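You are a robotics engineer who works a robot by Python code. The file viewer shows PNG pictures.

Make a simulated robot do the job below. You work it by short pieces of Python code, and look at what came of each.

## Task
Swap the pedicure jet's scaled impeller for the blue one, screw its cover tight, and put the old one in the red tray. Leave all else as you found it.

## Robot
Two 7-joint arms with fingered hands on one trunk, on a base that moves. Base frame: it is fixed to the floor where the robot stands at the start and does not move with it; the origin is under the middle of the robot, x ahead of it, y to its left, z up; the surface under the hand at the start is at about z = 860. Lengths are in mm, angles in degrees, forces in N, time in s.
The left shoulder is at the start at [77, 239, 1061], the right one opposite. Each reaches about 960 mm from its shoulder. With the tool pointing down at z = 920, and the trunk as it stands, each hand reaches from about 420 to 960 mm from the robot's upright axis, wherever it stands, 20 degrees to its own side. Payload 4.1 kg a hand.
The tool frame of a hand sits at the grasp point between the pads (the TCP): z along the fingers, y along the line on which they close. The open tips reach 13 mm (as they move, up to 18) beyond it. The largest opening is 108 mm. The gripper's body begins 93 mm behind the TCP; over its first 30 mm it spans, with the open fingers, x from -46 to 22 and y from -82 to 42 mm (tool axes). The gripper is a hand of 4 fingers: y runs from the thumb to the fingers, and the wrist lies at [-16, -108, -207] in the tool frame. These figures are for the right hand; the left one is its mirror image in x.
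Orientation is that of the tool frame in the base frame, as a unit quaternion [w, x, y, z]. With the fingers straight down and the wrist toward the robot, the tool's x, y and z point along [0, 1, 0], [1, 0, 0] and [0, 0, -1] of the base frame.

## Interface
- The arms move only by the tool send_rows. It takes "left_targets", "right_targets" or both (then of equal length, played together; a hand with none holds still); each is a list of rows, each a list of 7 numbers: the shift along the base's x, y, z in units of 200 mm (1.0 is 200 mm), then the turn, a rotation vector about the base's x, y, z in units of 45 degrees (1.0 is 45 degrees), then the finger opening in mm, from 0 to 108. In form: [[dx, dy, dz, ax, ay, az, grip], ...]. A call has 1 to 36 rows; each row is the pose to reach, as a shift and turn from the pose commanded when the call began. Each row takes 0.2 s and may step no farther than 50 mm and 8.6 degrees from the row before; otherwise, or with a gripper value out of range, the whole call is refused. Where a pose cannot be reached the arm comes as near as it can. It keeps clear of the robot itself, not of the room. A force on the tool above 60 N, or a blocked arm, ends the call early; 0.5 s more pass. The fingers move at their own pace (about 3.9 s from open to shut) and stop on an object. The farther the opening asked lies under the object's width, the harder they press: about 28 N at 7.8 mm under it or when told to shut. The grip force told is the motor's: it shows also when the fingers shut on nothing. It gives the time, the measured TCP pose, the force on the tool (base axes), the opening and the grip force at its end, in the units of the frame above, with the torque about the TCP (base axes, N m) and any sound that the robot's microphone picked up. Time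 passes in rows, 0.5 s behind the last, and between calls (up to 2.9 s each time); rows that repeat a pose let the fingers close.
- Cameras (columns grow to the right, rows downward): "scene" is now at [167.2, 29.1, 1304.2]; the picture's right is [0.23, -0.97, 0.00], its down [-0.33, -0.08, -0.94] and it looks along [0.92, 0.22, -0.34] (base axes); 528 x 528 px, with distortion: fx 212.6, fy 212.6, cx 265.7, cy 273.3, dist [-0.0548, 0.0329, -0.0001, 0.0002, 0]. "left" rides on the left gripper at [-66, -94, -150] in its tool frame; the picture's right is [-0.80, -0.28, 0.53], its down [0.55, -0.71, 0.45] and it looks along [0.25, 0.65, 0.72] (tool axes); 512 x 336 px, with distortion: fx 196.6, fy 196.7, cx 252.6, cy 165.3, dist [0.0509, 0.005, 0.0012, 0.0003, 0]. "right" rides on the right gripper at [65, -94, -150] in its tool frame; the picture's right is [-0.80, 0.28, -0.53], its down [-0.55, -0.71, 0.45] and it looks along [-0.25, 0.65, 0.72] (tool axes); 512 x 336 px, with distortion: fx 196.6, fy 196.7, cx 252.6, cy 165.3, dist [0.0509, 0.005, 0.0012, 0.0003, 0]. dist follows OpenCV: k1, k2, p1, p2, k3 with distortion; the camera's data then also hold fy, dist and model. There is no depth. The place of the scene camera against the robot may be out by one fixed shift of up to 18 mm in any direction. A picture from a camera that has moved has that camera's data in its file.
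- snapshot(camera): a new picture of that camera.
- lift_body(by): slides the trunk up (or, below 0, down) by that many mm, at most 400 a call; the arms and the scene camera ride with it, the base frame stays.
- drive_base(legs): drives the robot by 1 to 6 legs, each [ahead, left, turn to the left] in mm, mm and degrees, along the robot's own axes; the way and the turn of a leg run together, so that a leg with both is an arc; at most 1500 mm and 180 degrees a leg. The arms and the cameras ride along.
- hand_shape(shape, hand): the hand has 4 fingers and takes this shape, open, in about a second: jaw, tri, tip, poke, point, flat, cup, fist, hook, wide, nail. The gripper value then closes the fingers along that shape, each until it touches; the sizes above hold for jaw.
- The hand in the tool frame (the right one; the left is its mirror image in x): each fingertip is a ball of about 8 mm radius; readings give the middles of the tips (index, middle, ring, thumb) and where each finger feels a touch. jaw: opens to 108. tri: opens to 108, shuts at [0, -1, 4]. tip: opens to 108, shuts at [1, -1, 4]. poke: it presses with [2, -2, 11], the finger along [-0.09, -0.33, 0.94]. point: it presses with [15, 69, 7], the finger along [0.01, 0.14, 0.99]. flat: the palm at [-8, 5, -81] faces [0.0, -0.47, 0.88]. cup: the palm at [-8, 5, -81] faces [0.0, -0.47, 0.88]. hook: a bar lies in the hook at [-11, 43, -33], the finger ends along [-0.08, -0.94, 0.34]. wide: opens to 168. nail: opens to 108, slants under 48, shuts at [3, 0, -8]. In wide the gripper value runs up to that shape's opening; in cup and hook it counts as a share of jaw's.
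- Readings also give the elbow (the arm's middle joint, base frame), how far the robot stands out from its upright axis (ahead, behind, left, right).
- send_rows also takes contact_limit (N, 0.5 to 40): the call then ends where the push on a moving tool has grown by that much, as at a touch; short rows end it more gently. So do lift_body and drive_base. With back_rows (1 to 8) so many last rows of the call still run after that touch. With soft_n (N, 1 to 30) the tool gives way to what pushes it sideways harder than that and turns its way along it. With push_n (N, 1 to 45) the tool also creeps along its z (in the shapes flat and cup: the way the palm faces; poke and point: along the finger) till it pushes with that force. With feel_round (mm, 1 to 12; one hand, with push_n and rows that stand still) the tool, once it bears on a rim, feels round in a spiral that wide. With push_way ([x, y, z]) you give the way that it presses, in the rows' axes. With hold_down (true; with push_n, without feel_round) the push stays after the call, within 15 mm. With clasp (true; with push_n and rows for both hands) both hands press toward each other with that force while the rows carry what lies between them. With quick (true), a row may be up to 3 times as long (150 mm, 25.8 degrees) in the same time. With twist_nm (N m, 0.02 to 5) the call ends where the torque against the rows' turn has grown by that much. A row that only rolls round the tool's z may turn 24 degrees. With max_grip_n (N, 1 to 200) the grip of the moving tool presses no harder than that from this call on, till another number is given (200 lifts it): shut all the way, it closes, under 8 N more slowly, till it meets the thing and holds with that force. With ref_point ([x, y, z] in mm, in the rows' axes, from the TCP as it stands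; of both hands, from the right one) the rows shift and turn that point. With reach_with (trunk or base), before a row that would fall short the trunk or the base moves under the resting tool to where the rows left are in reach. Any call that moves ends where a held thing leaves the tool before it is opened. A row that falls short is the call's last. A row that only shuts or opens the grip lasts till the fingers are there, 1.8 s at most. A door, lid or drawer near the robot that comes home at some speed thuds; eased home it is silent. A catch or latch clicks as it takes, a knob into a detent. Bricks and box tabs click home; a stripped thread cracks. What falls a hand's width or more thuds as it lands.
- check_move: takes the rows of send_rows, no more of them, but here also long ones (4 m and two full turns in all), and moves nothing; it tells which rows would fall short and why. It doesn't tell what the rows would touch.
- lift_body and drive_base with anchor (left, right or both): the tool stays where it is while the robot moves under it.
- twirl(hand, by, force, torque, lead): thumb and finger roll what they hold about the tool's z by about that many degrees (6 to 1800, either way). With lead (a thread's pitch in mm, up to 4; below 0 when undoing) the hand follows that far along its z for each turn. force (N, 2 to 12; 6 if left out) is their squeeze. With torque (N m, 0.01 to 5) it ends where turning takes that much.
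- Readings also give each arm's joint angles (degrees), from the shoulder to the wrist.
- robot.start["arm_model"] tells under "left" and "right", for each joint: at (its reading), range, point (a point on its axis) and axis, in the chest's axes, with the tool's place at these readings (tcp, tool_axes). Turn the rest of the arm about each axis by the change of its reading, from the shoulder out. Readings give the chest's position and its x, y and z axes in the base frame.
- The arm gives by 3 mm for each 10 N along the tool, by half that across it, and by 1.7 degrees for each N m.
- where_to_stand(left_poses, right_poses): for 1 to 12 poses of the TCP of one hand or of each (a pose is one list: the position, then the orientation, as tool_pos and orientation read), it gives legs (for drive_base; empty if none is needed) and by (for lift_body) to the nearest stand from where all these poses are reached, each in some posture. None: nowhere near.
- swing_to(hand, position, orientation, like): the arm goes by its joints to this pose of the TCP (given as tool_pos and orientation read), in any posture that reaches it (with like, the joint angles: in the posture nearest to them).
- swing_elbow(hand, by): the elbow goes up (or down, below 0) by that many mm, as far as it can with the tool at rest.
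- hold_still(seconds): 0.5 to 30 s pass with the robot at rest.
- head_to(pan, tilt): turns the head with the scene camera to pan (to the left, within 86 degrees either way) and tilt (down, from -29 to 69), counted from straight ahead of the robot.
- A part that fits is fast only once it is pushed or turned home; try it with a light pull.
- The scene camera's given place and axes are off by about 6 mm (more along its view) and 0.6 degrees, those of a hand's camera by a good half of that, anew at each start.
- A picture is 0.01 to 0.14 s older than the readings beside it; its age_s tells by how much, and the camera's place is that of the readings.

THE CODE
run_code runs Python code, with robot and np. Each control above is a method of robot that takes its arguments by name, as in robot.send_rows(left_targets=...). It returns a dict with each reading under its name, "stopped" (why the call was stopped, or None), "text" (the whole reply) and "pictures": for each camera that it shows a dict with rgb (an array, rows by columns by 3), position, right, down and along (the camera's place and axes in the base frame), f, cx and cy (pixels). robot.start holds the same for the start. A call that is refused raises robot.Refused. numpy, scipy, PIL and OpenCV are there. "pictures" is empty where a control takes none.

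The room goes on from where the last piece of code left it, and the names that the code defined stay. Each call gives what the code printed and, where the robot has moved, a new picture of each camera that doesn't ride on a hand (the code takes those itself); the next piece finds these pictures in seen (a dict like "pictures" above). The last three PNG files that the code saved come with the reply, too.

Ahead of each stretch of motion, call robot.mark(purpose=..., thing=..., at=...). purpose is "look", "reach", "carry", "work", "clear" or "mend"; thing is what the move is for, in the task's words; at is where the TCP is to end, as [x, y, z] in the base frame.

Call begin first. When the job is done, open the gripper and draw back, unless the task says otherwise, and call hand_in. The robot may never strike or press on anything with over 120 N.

Request:
begin()

```text
The code runs in /workdir/runs/start0.
time: 0.0
left_tool_pos: [491.9, 463.8, 1057.8]
left_orientation: [0.001, 0.707, 0.707, -0.002]
left_ft_force: [0.4, -0.3, -0.2]
left_wrist_torque: [-0.01, 0.0, 0.04]
left_finger_gap: 107.4
left_finger_force: 0.1
left_shape: jaw
left_fingertips: [[-8.7, 60.6, 4.1], [9.6, 62.1, 4.3], [28.1, 61.6, 0.5], [6.9, -61.7, 2.9]]
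left_joint angles: [17.3, 86.0, 21.5, 127.6, 85.5, -94.5, 40.4]
left_elbow: [141.3, 617.2, 1060.7]
right_tool_pos: [599.2, 24.1, 1132.5]
right_orientation: [-0.001, 0.707, 0.707, -0.001]
right_ft_force: [-0.7, 0.6, -0.3]
right_wrist_torque: [-0.02, -0.02, -0.01]
right_finger_gap: 107.9
right_finger_force: 0.0
right_shape: jaw
right_fingertips: [[9.1, 61.4, 3.7], [-9.7, 62.1, 3.7], [-27.9, 62.4, 0.0], [-6.5, -61.3, 1.9]]
right_joint angles: [106.7, 38.7, -56.4, 85.1, -105.6, 100.6, -114.2]
right_elbow: [436.6, -306.3, 1237.8]
trunk travel left (down, up): [-567.0, 373.0]
robot x, y, heading: [0.5, 2.3, 0.1]
stands out: [680.0, 289.0, 695.0, 379.0]
chest position: [3.9, 2.2, 1060.6]
chest axes: [[1.0, 0.0, -0.0036], [0.0, 1.0, -0.0018], [0.0036, 0.0018, 1.0]]
head pan, tilt: [13.3, 19.4]
at 0 s; pictures: scene
```

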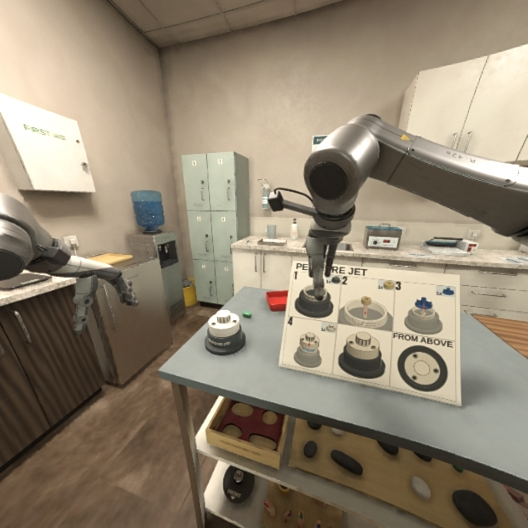

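```python
from PIL import Image
import cv2
def save(p,name,scale=2,crop=None):
    im=Image.fromarray(p['rgb'])
    if crop: im=im.crop(crop)
    im=im.resize((int(im.width*scale),int(im.height*scale)),Image.LANCZOS); im.save(name)
print(robot.start.keys())
for c in ['scene','left','right']:
    r=robot.snapshot(camera=c)
    p=r['pictures'][c]
    print(c,{k:v for k,v in p.items() if k!='rgb'})
    globals()['p0_'+c]=p
save(p0_scene,'a.png',4,(180,240,480,420))
save(p0_left,'b.png',2)
save(p0_right,'c.png',2)
print(robot.start['arm_model'])
```

```text
dict_keys(['stopped', 'text', 'time', 'left_tool_pos', 'left_orientation', 'left_ft_force', 'left_wrist_torque', 'left_finger_gap', 'left_finger_force', 'left_shape', 'left_fingertips', 'left_joint angles', 'left_elbow', 'right_tool_pos', 'right_orientation', 'right_ft_force', 'right_wrist_torque', 'right_finger_gap', 'right_finger_force', 'right_shape', 'right_fingertips', 'right_joint angles', 'right_elbow', 'trunk travel left (down, up)', 'robot x, y, heading', 'stands out', 'chest position', 'chest axes', 'head pan, tilt', 'pictures', 'arm_model'])
scene {'position': array([ 167.2,   29.1, 1304.2]), 'right': array([ 0.2302, -0.9731,  0.001 ]), 'down': array([-0.3262, -0.0781, -0.9421]), 'along': array([ 0.9168,  0.2165, -0.3354]), 'f': 212.6, 'cx': 265.7, 'cy': 273.3, 'fy': 212.6, 'dist': array([-0.0548,  0.0329, -0.0001,  0.0002,  0.    ]), 'model': 'radial', 'age_s': 0.12}
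left {'position': array([ 397.2,  398. , 1208.4]), 'right': array([-0.2831, -0.7977, -0.5324]), 'down': array([-0.7049,  0.5494, -0.4485]), 'along': array([ 0.6503,  0.2483, -0.7179]), 'f': 196.6, 'cx': 252.6, 'cy': 165.3, 'fy': 196.7, 'dist': array([0.0509, 0.005 , 0.0012, 0.0003, 0.    ]), 'model': 'radial', 'age_s': 0.133}
right {'position': array([ 504.9,   88.2, 1281.5]), 'right': array([ 0.283 , -0.7967,  0.5341]), 'down': array([-0.7059, -0.5499, -0.4465]), 'along': array([ 0.6494, -0.2507, -0.718 ]), 'f': 196.6, 'cx': 252.6, 'cy': 165.3, 'fy': 196.7, 'dist': array([0.0509, 0.005 , 0.0012, 0.0003, 0.    ]), 'model': 'radial', 'age_s': 0.114}
{'left': {'at': [17.3, 85.97, 21.46, 127.61, 85.54, -94.49, 40.41], 'range': [[-66.0, 170.0], [-23.0, 147.0], [-147.0, 147.0], [2.0, 144.0], [-164.0, 164.0], [-115.0, 115.0], [-172.0, 172.0]], 'point': [[66.2, 163.7, 0.8], [72.7, 237.0, 1.9], [85.1, 351.0, -4.1], [138.7, 615.5, 1.4], [215.3, 570.8, 67.0], [373.7, 475.0, 209.7], [407.0, 475.1, 166.0]], 'axis': [[0.0011, -0.9548, -0.2973], [0.9537, -0.0884, 0.2873], [-0.1078, -0.9928, 0.0524], [0.6101, -0.1077, -0.785], [-0.556, 0.6476, -0.521], [-0.5153, -0.7604, -0.3953], [-0.6066, -0.0022, 0.795]], 'slides': [False, False, False, False, False, False, False], 'tcp': [483.1, 459.4, 3.3], 'tool_axes': [[-0.0001, 1.0, 0.0027], [1.0, 0.0001, 0.0061], [0.0061, 0.0027, -1.0]]}, 'right': {'at': [106.71, 38.74, -56.4, 85.1, -105.58, 100.65, -114.19], 'range': [[-66.0, 170.0], [-23.0, 147.0], [-147.0, 147.0], [2.0, 144.0], [-164.0, 164.0], [-115.0, 115.0], [-172.0, 172.0]], 'point': [[66.2, -167.6, 0.2], [87.0, -233.0, 26.9], [189.1, -264.3, 69.1], [431.7, -308.2, 178.8], [481.3, -224.7, 231.0], [480.7, 3.1, 283.3], [514.1, 3.2, 239.6]], 'axis': [[-0.001, -0.9559, 0.2938], [0.2909, -0.2813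, -0.9145], [0.8895, -0.2725, 0.3668], [-0.4373, -0.2748, 0.8563], [0.208, 0.8954, 0.3936], [-0.7254, 0.4112, -0.5521], [0.6065, 0.0023, -0.7951]], 'slides': [False, False, False, False, False, False, False], 'tcp': [590.1, 19.9, 77.0], 'tool_axes': [[-0.0002, 1.0, 0.0028], [1.0, 0.0001, 0.0058], [0.0058, 0.0028, -1.0]]}}
at 0 s; pictures: a.png, b.png, c.png
```

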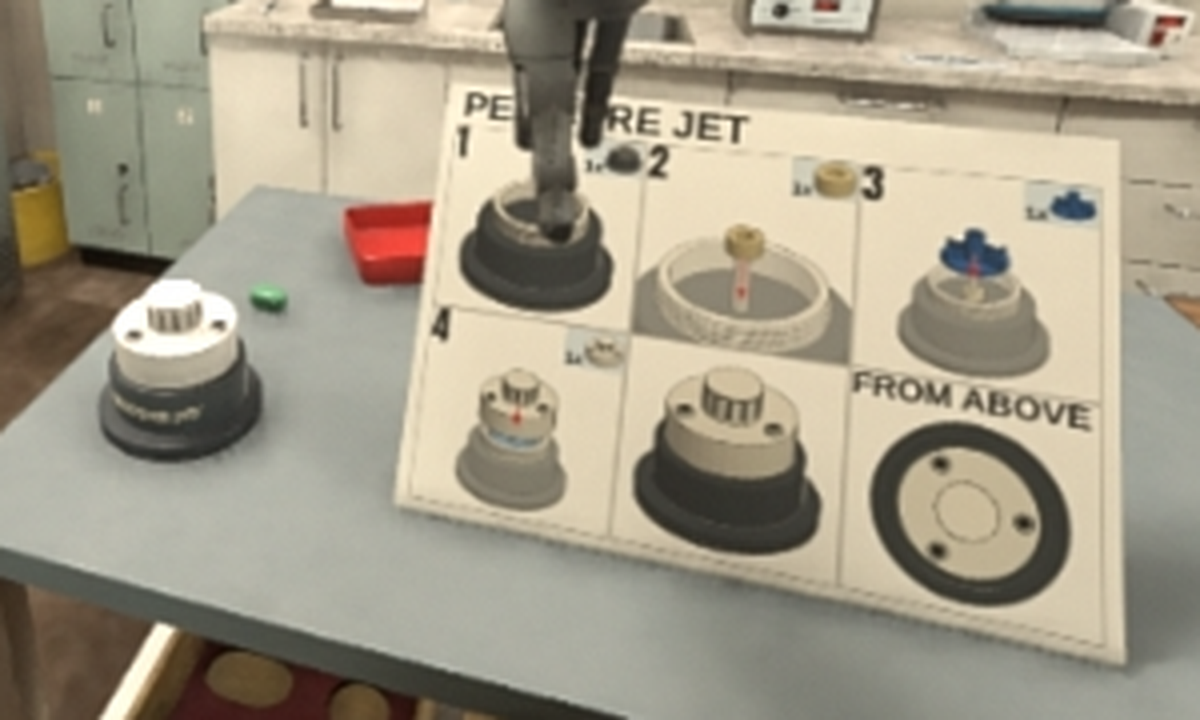

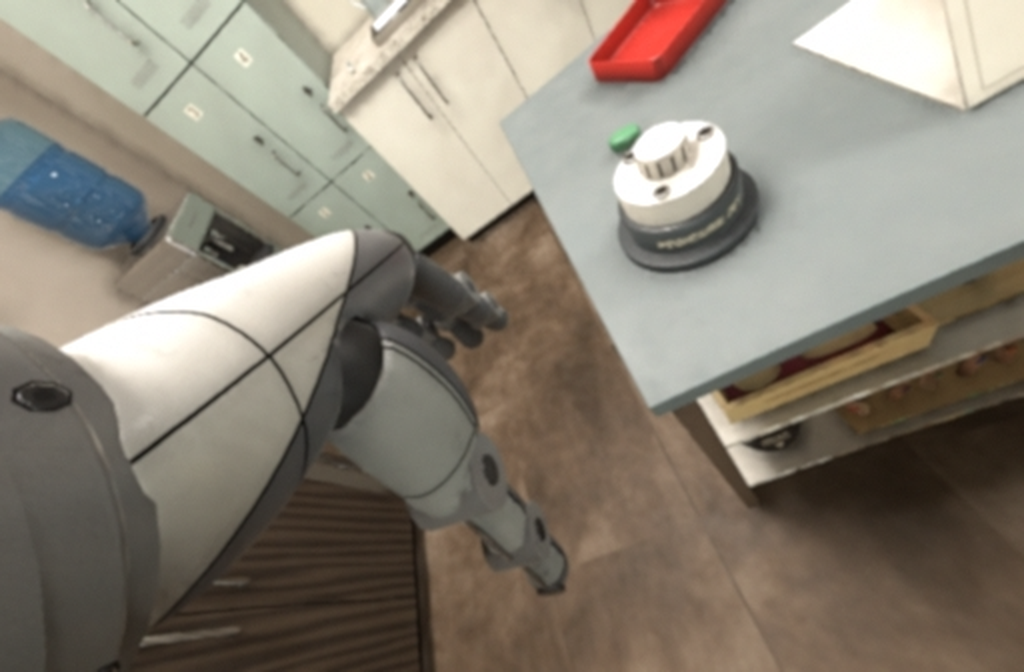

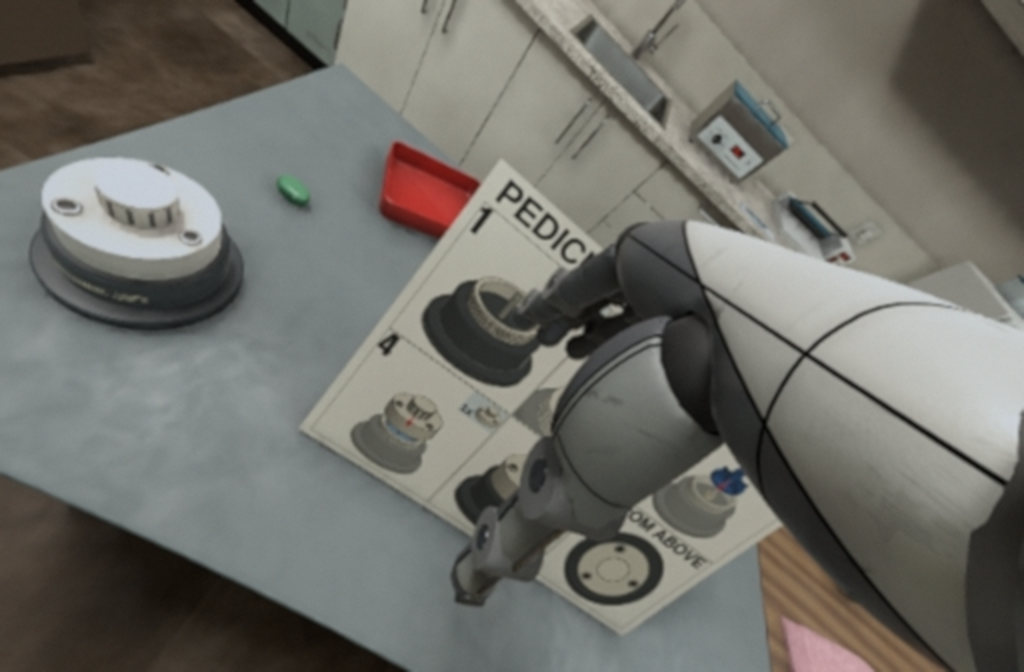

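```python
def K(p): return np.array([[p['f'],0,p['cx']],[0,p.get('fy',p['f']),p['cy']],[0,0,1]])
def Rm(p): return np.stack([p['right'],p['down'],p['along']],1)
def ray(p,u,v):
    x=cv2.undistortPointsIter(np.array([[[u,v]]],float),K(p),np.array(p['dist'],float),None,None,(cv2.TERM_CRITERIA_COUNT|cv2.TERM_CRITERIA_EPS,100,1e-9))[0,0]
    d=Rm(p)@np.array([x[0],x[1],1.]); return np.array(p['position'],float),d/np.linalg.norm(d)
def onz(p,u,v,z):
    o,d=ray(p,u,v); return o+d*(z-o[2])/d[2]
def proj(p,P):
    P=np.atleast_2d(np.array(P,float)); c=(P-p['position'])@Rm(p)
    return cv2.projectPoints(c,np.zeros(3),np.zeros(3),K(p),np.array(p['dist'],float))[0][:,0]
def tri(obs):
    A=np.zeros((3,3));b=np.zeros(3);L=[]
    for p,u,v in obs:
        o,d=ray(p,u,v);M=np.eye(3)-np.outer(d,d);A+=M;b+=M@o;L.append((o,M))
    X=np.linalg.solve(A,b); return X.round(1),[round(float(np.linalg.norm(M@(X-o))),1) for o,M in L]
np.set_printoptions(suppress=True,precision=3)
S,L,R=p0_scene,p0_left,p0_right
sc=lambda u,v:(180+u/4-.5,240+v/4-.5)
h=lambda u,v:(u/2-.5,v/2-.5)
print('knob top',tri([(S,*sc(173,293)),(L,*h(659,143)),(R,*h(137,185))]))
print('green',tri([(S,*sc(268,297)),(L,*h(625,138)),(R,*h(293,190))]))
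print('table far corner',tri([(S,*sc(258,186)),(L,*h(502,122)),(R,*h(338,65))]))
print('card low left',tri([(S,*sc(396,503)),(L,*h(968,108)),(R,*h(301,428))]))
print('card top left',tri([(S,*sc(452,85)),(R,*h(502,160))]))
print('card low right',tri([(S,*sc(1125,663)),(R,*h(622,634))]))
print('tray corner',tri([(S,*sc(345,208)),(L,*h(591,62)),(R,*h(396,143))]))
print('table near corner',tri([(S,158,370),(L,*h(651,408))]))
save(S,'a.png',2.4)
save(S,'b.png',4,(180,380,528,528))
save(R,'c.png',5,(0,60,170,180))
```

```text
knob top (array([700.5, 290.1, 965.6]), [2.8, 2.6, 2.3])
green (array([864.6, 268. , 872.4]), [3.5, 2.8, 3.3])
table far corner (array([1146.7,  375.3,  863.4]), [3.1, 3.3, 2.6])
card low left (array([632.5, 100.3, 861.7]), [2.1, 1.4, 2.2])
card top left (array([ 777.8,   89.1, 1128.3]), [2.4, 2.4])
card low right (array([ 599.4, -316.7,  870.6]), [0.2, 0.2])
tray corner (array([1032.6,  227.5,  896.7]), [6.1, 4.6, 5.6])
table near corner (array([539.2, 420.4, 861.2]), [1.2, 1.2])
at 0 s; pictures: a.png, b.png, c.png
```

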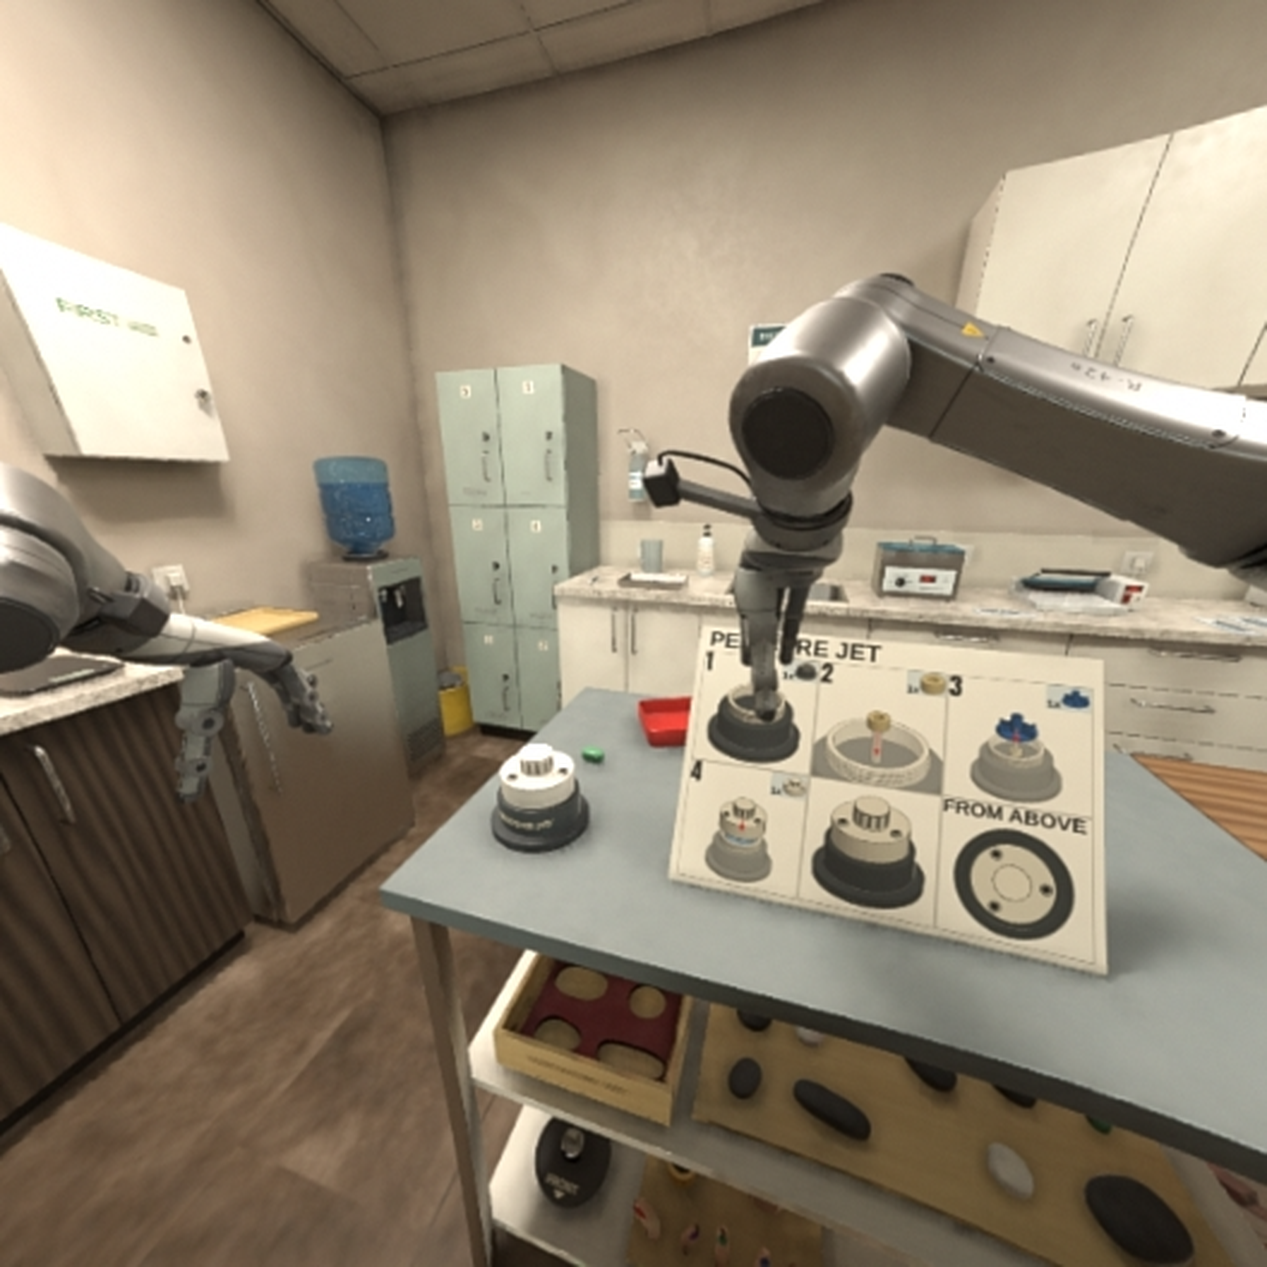

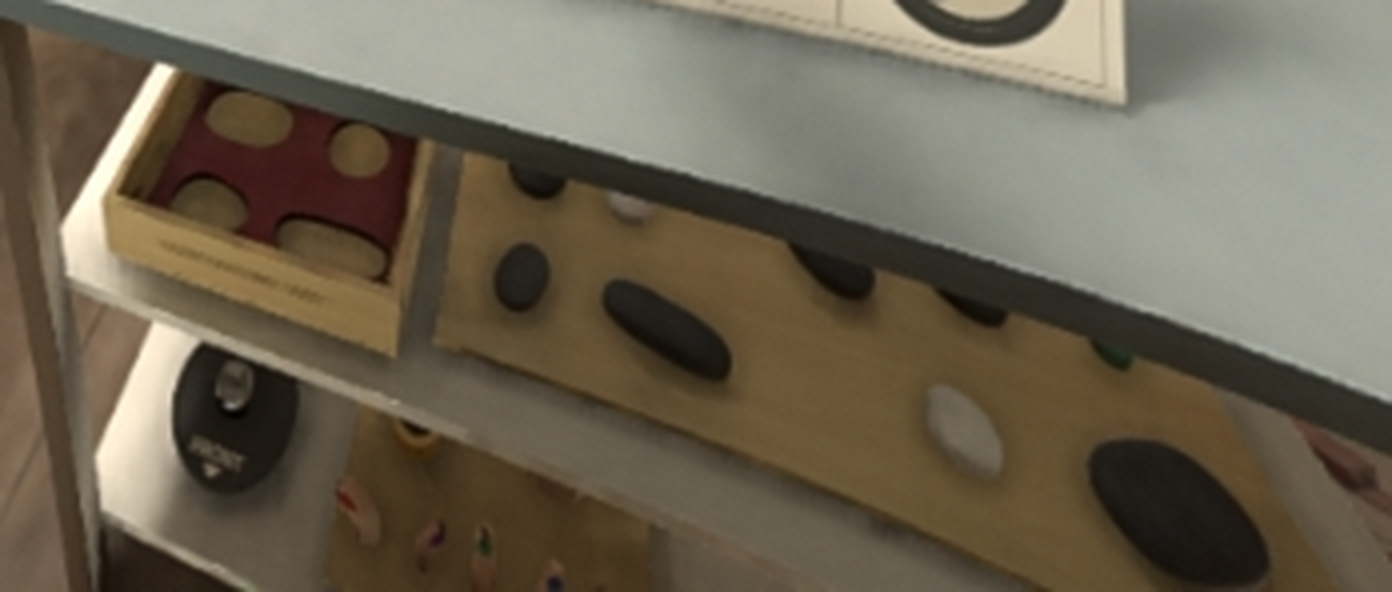

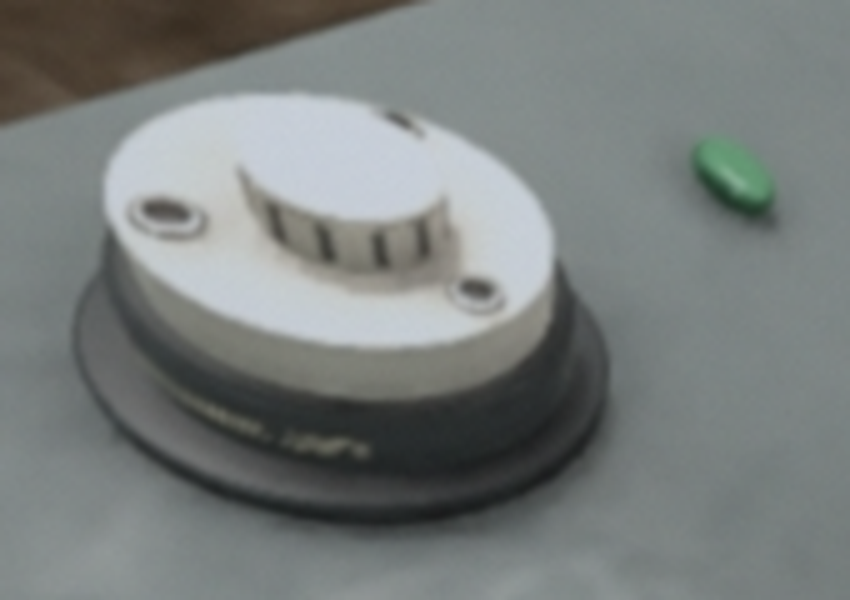

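```python
for n,(u,v) in dict(cab=(247,935),cab2=(0,1125),fr=(290,930),fr2=(412,828),lock=(478,728),lock2=(555,735),cool=(445,765)).items():
    print(n,onz(S,u/2.4,v/2.4,0))
for n,(u,v) in dict(tn=(383,890),tr=(1266,1150),tfr=(1110,745),tr2=(1266,865)).items():
    print(n,onz(S,u/2.4,v/2.4,860))
print('card support rear',onz(L,*h(795,43),860))
# sizes
rc=lambda u,v:(u/5-.5,60+v/5-.5)
def fitc(P):
    P=np.array(P)[:,:2];A=np.c_[2*P,np.ones(len(P))];s=np.linalg.lstsq(A,(P**2).sum(1),rcond=None)[0]
    r=np.sqrt(s[2]+s[0]**2+s[1]**2);return s[:2].round(1),round(r,1),round(float(np.std(np.linalg.norm(P-s[:2],axis=1))),2)
for z in (935,940,945,950):
    print(z,'cover',fitc([onz(R,*rc(u,v),z) for u,v in [(104,185),(150,120),(270,93),(450,135),(555,255),(500,330),(380,347),(200,295)]]))
for z in (960,965,970):
    print(z,'knob',fitc([onz(R,*rc(u,v),z) for u,v in [(238,150),(270,198),(350,221),(420,214),(446,185)]]))
print('base',fitc([onz(R,*rc(u,v),862) for u,v in [(72,340),(120,435),(250,505),(380,522),(520,490),(606,400)]]))
save(L,'a.png',5,(270,0,440,150))
```

```text
cab [1003.356 1441.834    0.   ]
cab2 [ 559.609 1497.872    0.   ]
fr [1047.821 1330.657    0.   ]
fr2 [1557.829 1270.447    0.   ]
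lock [2383.025 1450.526    0.   ]
lock2 [2409.544 1009.966    0.   ]
cool [2002.336 1409.591    0.   ]
tn [537.368 415.327 860.   ]
tr [ 492.722 -339.812  860.   ]
tfr [1118.252 -605.707  860.   ]
tr2 [ 825.124 -595.341  860.   ]
card support rear [821.294  87.711 860.   ]
935 cover (array([706.6, 291.4]), np.float64(48.7), 0.95)
940 cover (array([703.7, 288.5]), np.float64(48.0), 0.94)
945 cover (array([700.7, 285.6]), np.float64(47.3), 0.92)
950 cover (array([697.8, 282.6]), np.float64(46.6), 0.91)
960 knob (array([705.6, 291.1]), np.float64(21.4), 0.5)
965 knob (array([702.5, 287.9]), np.float64(21.1), 0.49)
970 knob (array([699.3, 284.8]), np.float64(20.8), 0.48)
base (array([703. , 289.8]), np.float64(67.4), 0.38)
at 0 s; pictures: a.png
```

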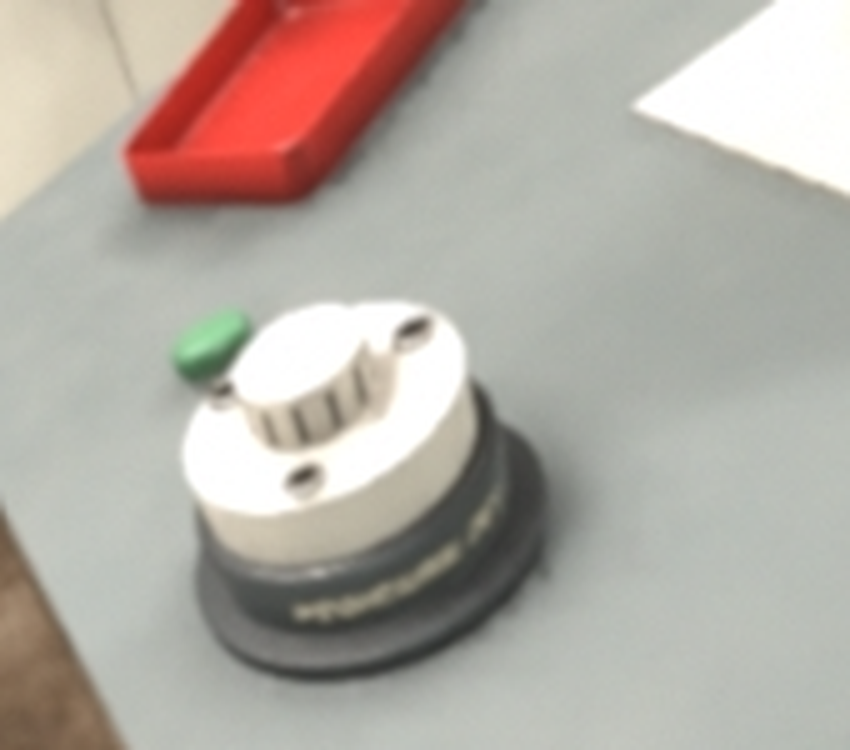

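```python
def top(p,z,x0,x1,y0,y1,res=2.):
    xs=np.arange(x1,x0,-res);ys=np.arange(y1,y0,-res)
    X,Y=np.meshgrid(xs,ys,indexing='ij');P=np.c_[X.ravel(),Y.ravel(),np.full(X.size,z)]
    c=(P-p['position'])@Rm(p); x=c[:,0]/c[:,2];y=c[:,1]/c[:,2];r2=x*x+y*y
    k1,k2,p1,p2,k3=p['dist'];f=1+k1*r2+k2*r2*r2
    u=(x*f+2*p1*x*y+p2*(r2+2*x*x))*p['f']+p['cx'];v=(y*f+p1*(r2+2*y*y)+2*p2*x*y)*p['fy']+p['cy']
    u[c[:,2]<=1]=-9
    return cv2.remap(p['rgb'],u.reshape(X.shape).astype('f4'),v.reshape(X.shape).astype('f4'),cv2.INTER_CUBIC)
Image.fromarray(np.vstack([top(p,860,400,1250,-750,550,2) for p in (S,L,R)])).save('a.png')
```

```text
at 0 s; pictures: a.png
```

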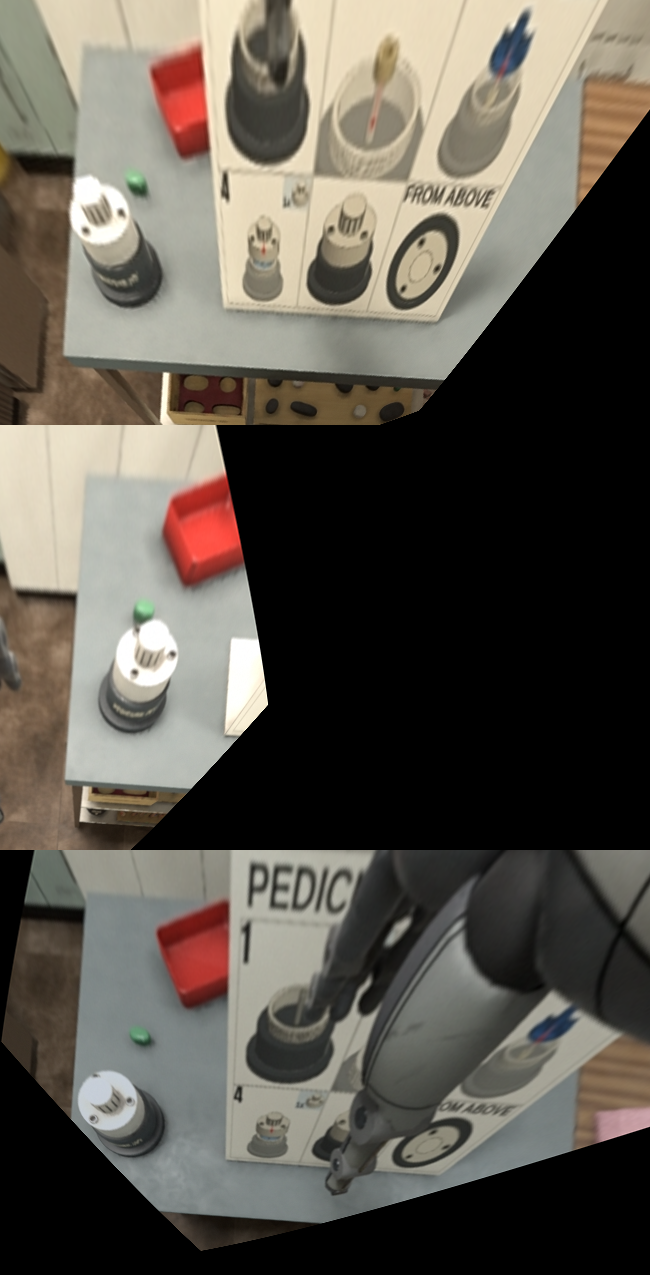

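```python
from scipy.spatial.transform import Rotation as Rot, Slerp
st=dict(robot.start)
def q2R(q): return Rot.from_quat([q[1],q[2],q[3],q[0]])
def R2q(r): q=r.as_quat(); return [float(q[3]),float(q[0]),float(q[1]),float(q[2])]
R0=Rot.from_matrix(np.array([[0,1,0],[1,0,0],[0,0,-1]]).T)
def Rz(a): return Rot.from_euler('z',a,degrees=True)
def row(dp,dr,g): return [*(np.array(dp)/200).tolist(),*(dr.as_rotvec(degrees=True)/45).tolist(),float(g)]
p=np.array(st['right_tool_pos'])
r=robot.check_move(right_targets=[row(np.array([650,-60,955-120])-p,Rz(a),60) for a in range(0,180,15)])
print(r.keys());print(r['text'])
r=robot.check_move(right_targets=[row(np.array([650,-60,955-120])-p,Rz(-a),60) for a in range(0,180,15)])
print(r['text'])
```

```text
dict_keys(['stopped', 'text', 'right hand would fall short', 'right fingertips at the last pose, as now bent (base frame)', 'pictures'])
right hand would fall short: row 5, 6, 7, 8, 9, 10, 11, 12 (row 5: joint 7 at its end (1 is at the shoulder); short by 1.0 mm and 13.0 degrees; another posture of the arm reaches the last pose; with reach_with the robot looks for a place from which the rows are in reach)
right fingertips at the last pose, as now bent (base frame): [[587.0, -54.0, 832.0], [590.0, -35.0, 832.0], [595.0, -18.0, 836.0], [708.0, -70.0, 834.0]]
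every row is in reach
right fingertips at the last pose, as now bent (base frame): [[591.0, -86.0, 832.0], [585.0, -68.0, 832.0], [581.0, -50.0, 836.0], [705.0, -39.0, 834.0]]
at 0 s; pictures: scene
```

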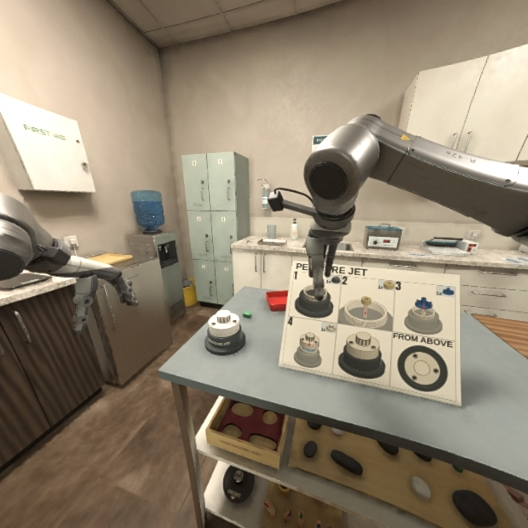

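```python
def upd(r,show=True,hands=('left','right')):
    global st
    for k,v in r.items():
        if k not in('pictures',): st[k]=v
    if show: print(r['text'])
    return r
robot.mark(purpose='reach',thing='pedicure jet, from the left end of the table',at=[784,360,1232])
upd(robot.lift_body(by=100),False)
upd(robot.drive_base(legs=[[0,200,0],[0,597,-45]]))
```

```text
time: 6.9
left_tool_pos: [901.1, 707.3, 1157.3]
left_orientation: [0.0, 0.928, 0.372, -0.001]
left_ft_force: [-0.7, 1.0, 0.7]
left_wrist_torque: [0.05, -0.02, 0.0]
left_finger_gap: 107.4
left_finger_force: 0.1
left_shape: jaw
left_fingertips: [[-8.7, 60.6, 4.1], [9.6, 62.1, 4.3], [28.1, 61.6, 0.5], [6.9, -61.7, 2.9]]
left_joint angles: [17.5, 86.2, 21.4, 127.5, 85.8, -94.5, 40.5]
left_elbow: [773.2, 1067.7, 1160.4]
right_tool_pos: [658.2, 327.3, 1231.6]
right_orientation: [-0.001, 0.928, 0.372, 0.0]
right_ft_force: [0.3, 0.6, -0.4]
right_wrist_torque: [0.0, 0.0, 0.01]
right_finger_gap: 107.9
right_finger_force: 0.1
right_shape: jaw
right_fingertips: [[9.1, 61.4, 3.7], [-9.7, 62.1, 3.7], [-27.9, 62.4, 0.0], [-6.5, -61.3, 1.9]]
right_joint angles: [106.8, 38.9, -56.4, 85.1, -105.4, 100.7, -114.3]
right_elbow: [308.7, 217.6, 1337.4]
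trunk travel left (down, up): [-666.0, 274.0]
robot x, y, heading: [224.9, 744.3, -46.4]
stands out: [680.0, 289.0, 694.0, 381.0]
chest position: [232.5, 740.0, 1158.2]
chest axes: [[0.6908, -0.723, -0.0036], [0.723, 0.6908, -0.0007], [0.003, -0.0021, 1.0]]
head pan, tilt: [13.3, 19.4]
at 7 s; pictures: scene
```

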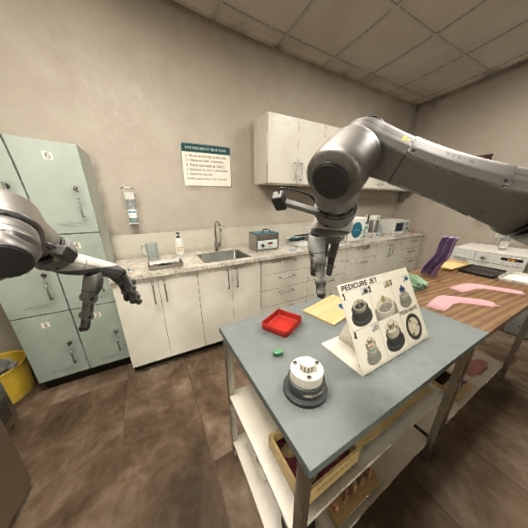

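```python
def snap(c): return robot.snapshot(camera=c)['pictures'][c]
S1,L1,R1=snap('scene'),snap('left'),snap('right')
save(S1,'a.png',5,(210,250,450,430));save(L1,'b.png',2);save(R1,'c.png',2)
```

```text
at 7 s; pictures: a.png, b.png, c.png
```

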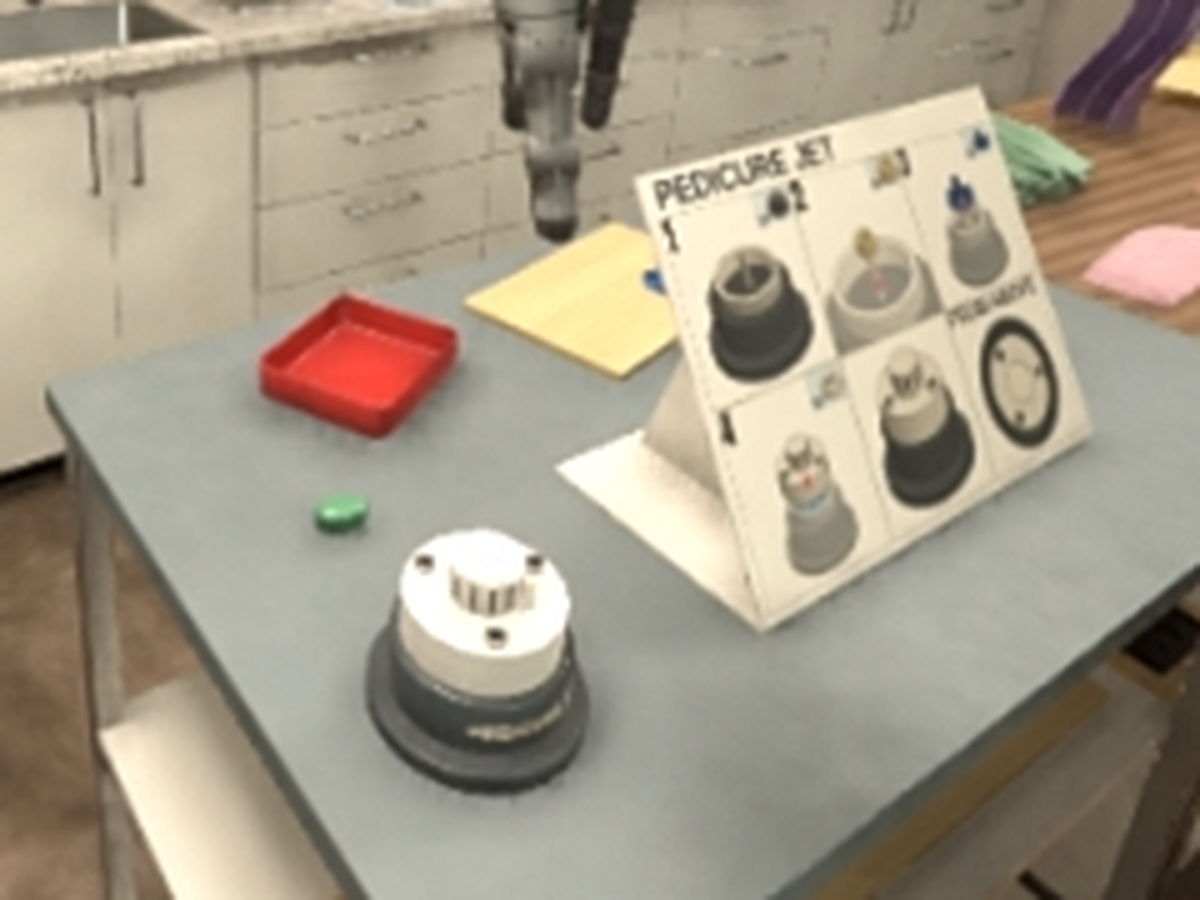

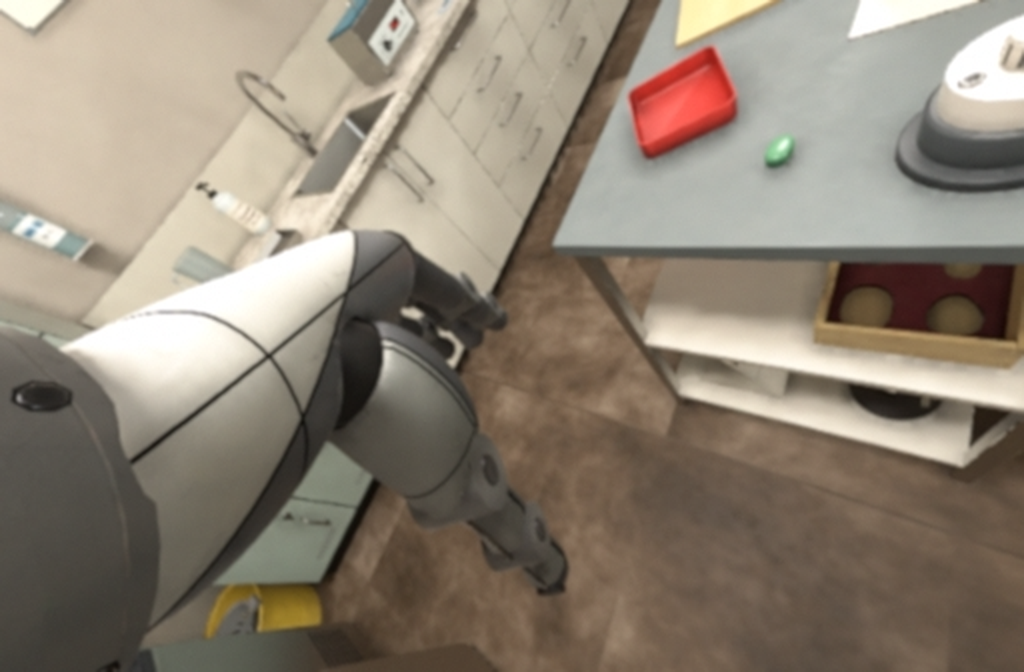

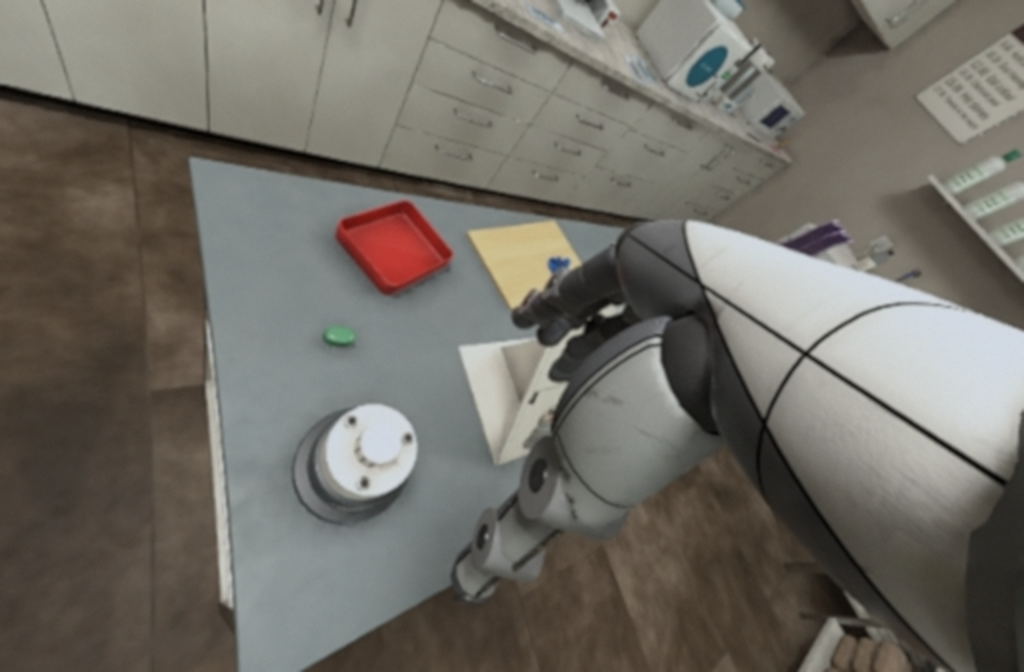

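```python
print('blue',onz(R1,*h(558,264),875))
for n,uv in dict(b1=(468,230),b2=(553,221),b3=(512,310)).items(): print(n,onz(R1,*h(*uv),866))
for n,uv in dict(t1=(336,226),t2=(408,200),t3=(453,254),t4=(385,285)).items(): print(n,onz(R1,*h(*uv),892))
print('knob',tri([(S1,210+487/5-.5,250+563/5-.5),(R1,*h(380,442)),(S,*sc(173,293)),(L,*h(659,143)),(R,*h(137,185))]))
q=R2q(Rz(-90)*R0)
print(robot.where_to_stand(left_poses=[[970,-190,880,*q],[970,-190,980,*q],[1020,120,900,*q]],right_poses=[[702,289,950,*q],[702,289,950,*R2q(Rz(-180)*R0)]]))
```

```text
blue [ 966.989 -233.569  875.   ]
b1 [1058.473  -32.814  866.   ]
b2 [1096.108 -302.924  866.   ]
b3 [873.895 -54.963 866.   ]
t1 [1033.427  230.476  892.   ]
t2 [1096.604   93.193  892.   ]
t3 [983.665  46.412 892.   ]
t4 [928.953 188.375 892.   ]
knob (array([699.1, 288.9, 967.7]), [2.9, 0.8, 2.6, 3.5, 2.4])
{'stopped': None, 'text': 'legs: [[450.0, 450.0, 0.0], [0.0, 0.0, -90.0]]\nby: 0.0', 'legs': [[450.0, 450.0, 0.0], [0.0, 0.0, -90.0]], 'by': 0.0, 'pictures': {}}
at 7 s; pictures: scene
```

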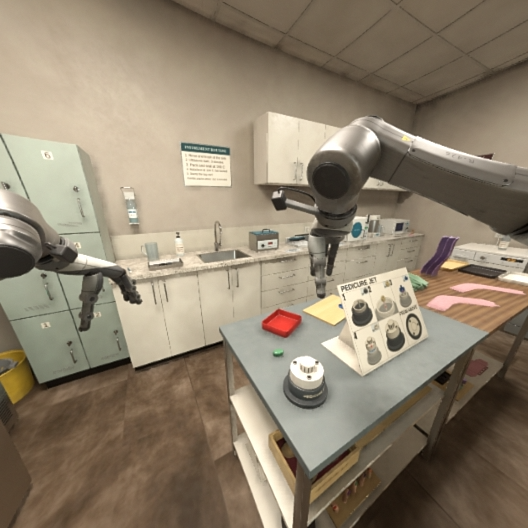

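```python
def Y(a): return Rz(a)*R0
for ya in (-100,-115):
    print(robot.where_to_stand(left_poses=[[967,-250,880,*R2q(Y(ya))],[967,-250,980,*R2q(Y(ya))],[702,289,920,*R2q(Y(-150))]],right_poses=[[702,289,950,*R2q(Y(-100))],[702,289,950,*R2q(Y(-200))]])['text'])
def virt(stand,P,Rr,dz=0):
    x,y,hd=st['robot x, y, heading'];T=Rz(hd-stand[2])
    return T.apply(np.array(P,float)-[stand[0],stand[1],dz])+[x,y,0],T*Rr
def vcheck(hand,stand,poses,dz=0):
    p=np.array(st[hand+'_tool_pos']);r0=q2R(st[hand+'_orientation'])
    rows=[]
    for P,Rr in poses:
        a,b=virt(stand,P,Rr,dz);rows.append(row(a-p,b*r0.inv(),60))
    return robot.check_move(**{hand+'_targets':rows})['text'].split('\n')[0]
for stand in [(1080,740,-135),(1080,760,-140),(1000,750,-135)]:
  for dz in (0,-60):
    print(stand,dz)
    print(' L',vcheck('left',stand,[([702,289,1000],Y(-150)),([702,289,920],Y(-150)),([1010,140,900],Y(-110))]+[([967,y,885],Y(-110)) for y in (-200,-234,-260,-280,-300,-320)],dz))
    print(' R',vcheck('right',stand,[([702,289,955],Y(stand[2]+a)) for a in (0,30,45,60,75,30,0,-45,-90,-135,-170)],dz))
```

```text
legs: [[525.0, 525.0, 0.0], [0.0, 0.0, -90.0]]
by: 0.0
legs: [[525.0, 525.0, 0.0], [0.0, 0.0, -90.0]]
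by: 0.0
(1080, 740, -135) 0
 L left hand would fall short: row 3, 8, 9 (row 3: joint 4, 6 at its end (1 is at the shoulder); short by 84.0 mm and 10.0 degrees; no clear posture reaches the last pose from here; it does with the base 100.0 mm ahead and 0.0 to the left; with reach_with the robot looks for a place from which the rows are in reach)
 R right hand would fall short: row 5, 6 (row 5: joint 7 at its end (1 is at the shoulder); short by 0.0 mm and 14.0 degrees; another posture of the arm reaches the last pose; with reach_with the robot looks for a place from which the rows are in reach)
(1080, 740, -135) -60
 L left hand would fall short: row 3, 9 (row 3: joint 4, 6 at its end (1 is at the shoulder); short by 160.0 mm and 18.0 degrees; no clear posture reaches the last pose from here; it does with the base 100.0 mm ahead and 0.0 to the left; it does with the tool turned by [-11.0, -28.0, 0.0] degrees about the base axes; with reach_with the robot looks for a place from which the rows are in reach)
 R right hand would fall short: row 5, 6 (row 5: joint 7 at its end (1 is at the shoulder); short by 1.0 mm and 14.0 degrees; another posture of the arm reaches the last pose; with reach_with the robot looks for a place from which the rows are in reach)
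(1080, 760, -140) 0
 L left hand would fall short: row 3, 8, 9 (row 3: joint 4, 6 at its end (1 is at the shoulder); short by 51.0 mm and 6.0 degrees; no clear posture reaches the last pose from here; it does with the base 71.0 mm ahead and 71.0 to the left; with reach_with the robot looks for a place from which the rows are in reach)
 R right hand would fall short: row 5, 6, 10, 11 (row 5: joint 7 at its end (1 is at the shoulder); short by 0.0 mm and 12.0 degrees; another posture of the arm reaches the last pose; with reach_with the robot looks for a place from which the rows are in reach)
(1080, 760, -140) -60
 L left hand would fall short: row 3, 8, 9 (row 3: joint 4, 6 at its end (1 is at the shoulder); short by 167.0 mm and 19.0 degrees; no clear posture reaches the last pose from here; it does with the base 71.0 mm ahead and 71.0 to the left; it does with the tool turned by [-8.0, -29.0, 0.0] degrees about the base axes; with reach_with the robot looks for a place from which the rows are in reach)
 R right hand would fall short: row 5, 6, 10, 11 (row 5: joint 7 at its end (1 is at the shoulder); short by 1.0 mm and 13.0 degrees; another posture of the arm reaches the last pose; with reach_with the robot looks for a place from which the rows are in reach)
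(1000, 750, -135) 0
 L left hand would fall short: row 3, 4, 9 (row 3: joint 4, 6 at its end (1 is at the shoulder); short by 238.0 mm and 28.0 degrees; no clear posture reaches the last pose from here; it does with the base 100.0 mm ahead and 0.0 to the left; with reach_with the robot looks for a place from which the rows are in reach)
 R right hand would fall short: row 5 (row 5: joint 7 at its end (1 is at the shoulder); short by 0.0 mm and 4.0 degrees; another posture of the arm reaches the last pose; with reach_with the robot looks for a place from which the rows are in reach)
(1000, 750, -135) -60
 L left hand would fall short: row 3, 4, 9 (row 3: joint 4, 6 at its end (1 is at the shoulder); short by 283.0 mm and 33.0 degrees; no clear posture reaches the last pose from here; it does with the base 100.0 mm ahead and 0.0 to the left; it does with the tool turned by [12.0, -27.0, 0.0] degrees about the base axes; with reach_with the robot looks for a place from which the rows are in reach)
 R right hand would fall short: row 5 (row 5: joint 7 at its end (1 is at the shoulder); short by 1.0 mm and 5.0 degrees; another posture of the arm reaches the last pose; with reach_with the robot looks for a place from which the rows are in reach)
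at 7 s; pictures: scene
```

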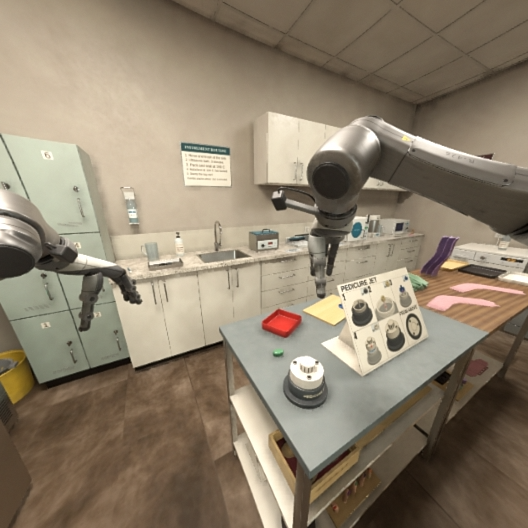

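```python
for stand in [(1080,760,-138),(1100,760,-135)]:
  for ya in (-130,-150,-170):
    print(stand,ya,vcheck('left',stand,[([702,289,1000],Y(-160)),([702,289,920],Y(-160)),([702,289,1000],Y(-160)),([1010,130,980],Y(ya)),([1010,130,885],Y(ya)),([1010,130,980],Y(ya))]+[([967,y,885],Y(-110)) for y in (-200,-234,-260,-280)],0)[:200])
print(onz(L1,*h(555,246),860), onz(R1,*h(190,157),860))
for uv in [(322,630),(440,646),(470,643),(500,672)]: print(uv,onz(L1,*h(*uv),0),onz(L1,*h(*uv),850))
```

```text
(1080, 760, -138) -130 every row is in reach
(1080, 760, -138) -150 every row is in reach
(1080, 760, -138) -170 every row is in reach
(1100, 760, -135) -130 left hand would fall short: row 10 (row 10: the arm is stretched; short by 11.0 mm and 0.0 degrees; no clear posture reaches the last pose from here; it does with the base 100.0 mm ahead and 0.0 to th
(1100, 760, -135) -150 left hand would fall short: row 10 (row 10: the arm is stretched; short by 11.0 mm and 0.0 degrees; no clear posture reaches the last pose from here; it does with the base 100.0 mm ahead and 0.0 to th
(1100, 760, -135) -170 left hand would fall short: row 10 (row 10: the arm is stretched; short by 11.0 mm and 0.0 degrees; no clear posture reaches the last pose from here; it does with the base 100.0 mm ahead and 0.0 to th
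[1150.633  384.029  860.   ] [1161.46   375.753  860.   ]
(322, 630) [2267.669 1553.104    0.   ] [1309.329 1019.741  850.   ]
(440, 646) [1705.279 1327.924    0.   ] [1112.072  940.76   850.   ]
(470, 643) [1599.84  1266.702    0.   ] [1075.089  919.286  850.   ]
(500, 672) [1472.055 1273.368    0.   ] [1030.269  921.624  850.   ]
at 7 s; pictures: scene
```

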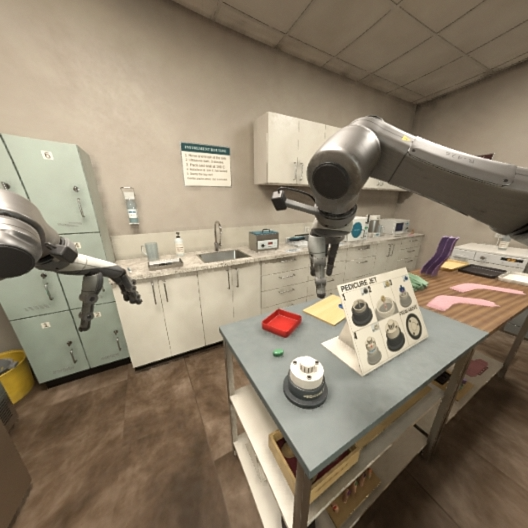

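```python
robot.mark(purpose='look',thing='table top and the floor beside it',at=st['right_tool_pos'])
upd(robot.head_to(pan=15,tilt=48),False)
S2=snap('scene');save(S2,'a.png',2);print({k:v for k,v in S2.items() if k!='rgb'})
```

```text
{'position': array([ 349.6,  656.8, 1349.8]), 'right': array([-0.518, -0.855,  0.001]), 'down': array([-0.638,  0.386, -0.667]), 'along': array([ 0.57 , -0.346, -0.745]), 'f': 212.6, 'cx': 265.7, 'cy': 273.3, 'fy': 212.6, 'dist': array([-0.055,  0.033, -0.   ,  0.   ,  0.   ]), 'model': 'radial', 'age_s': 0.111}
at 8 s; pictures: scene, a.png
```

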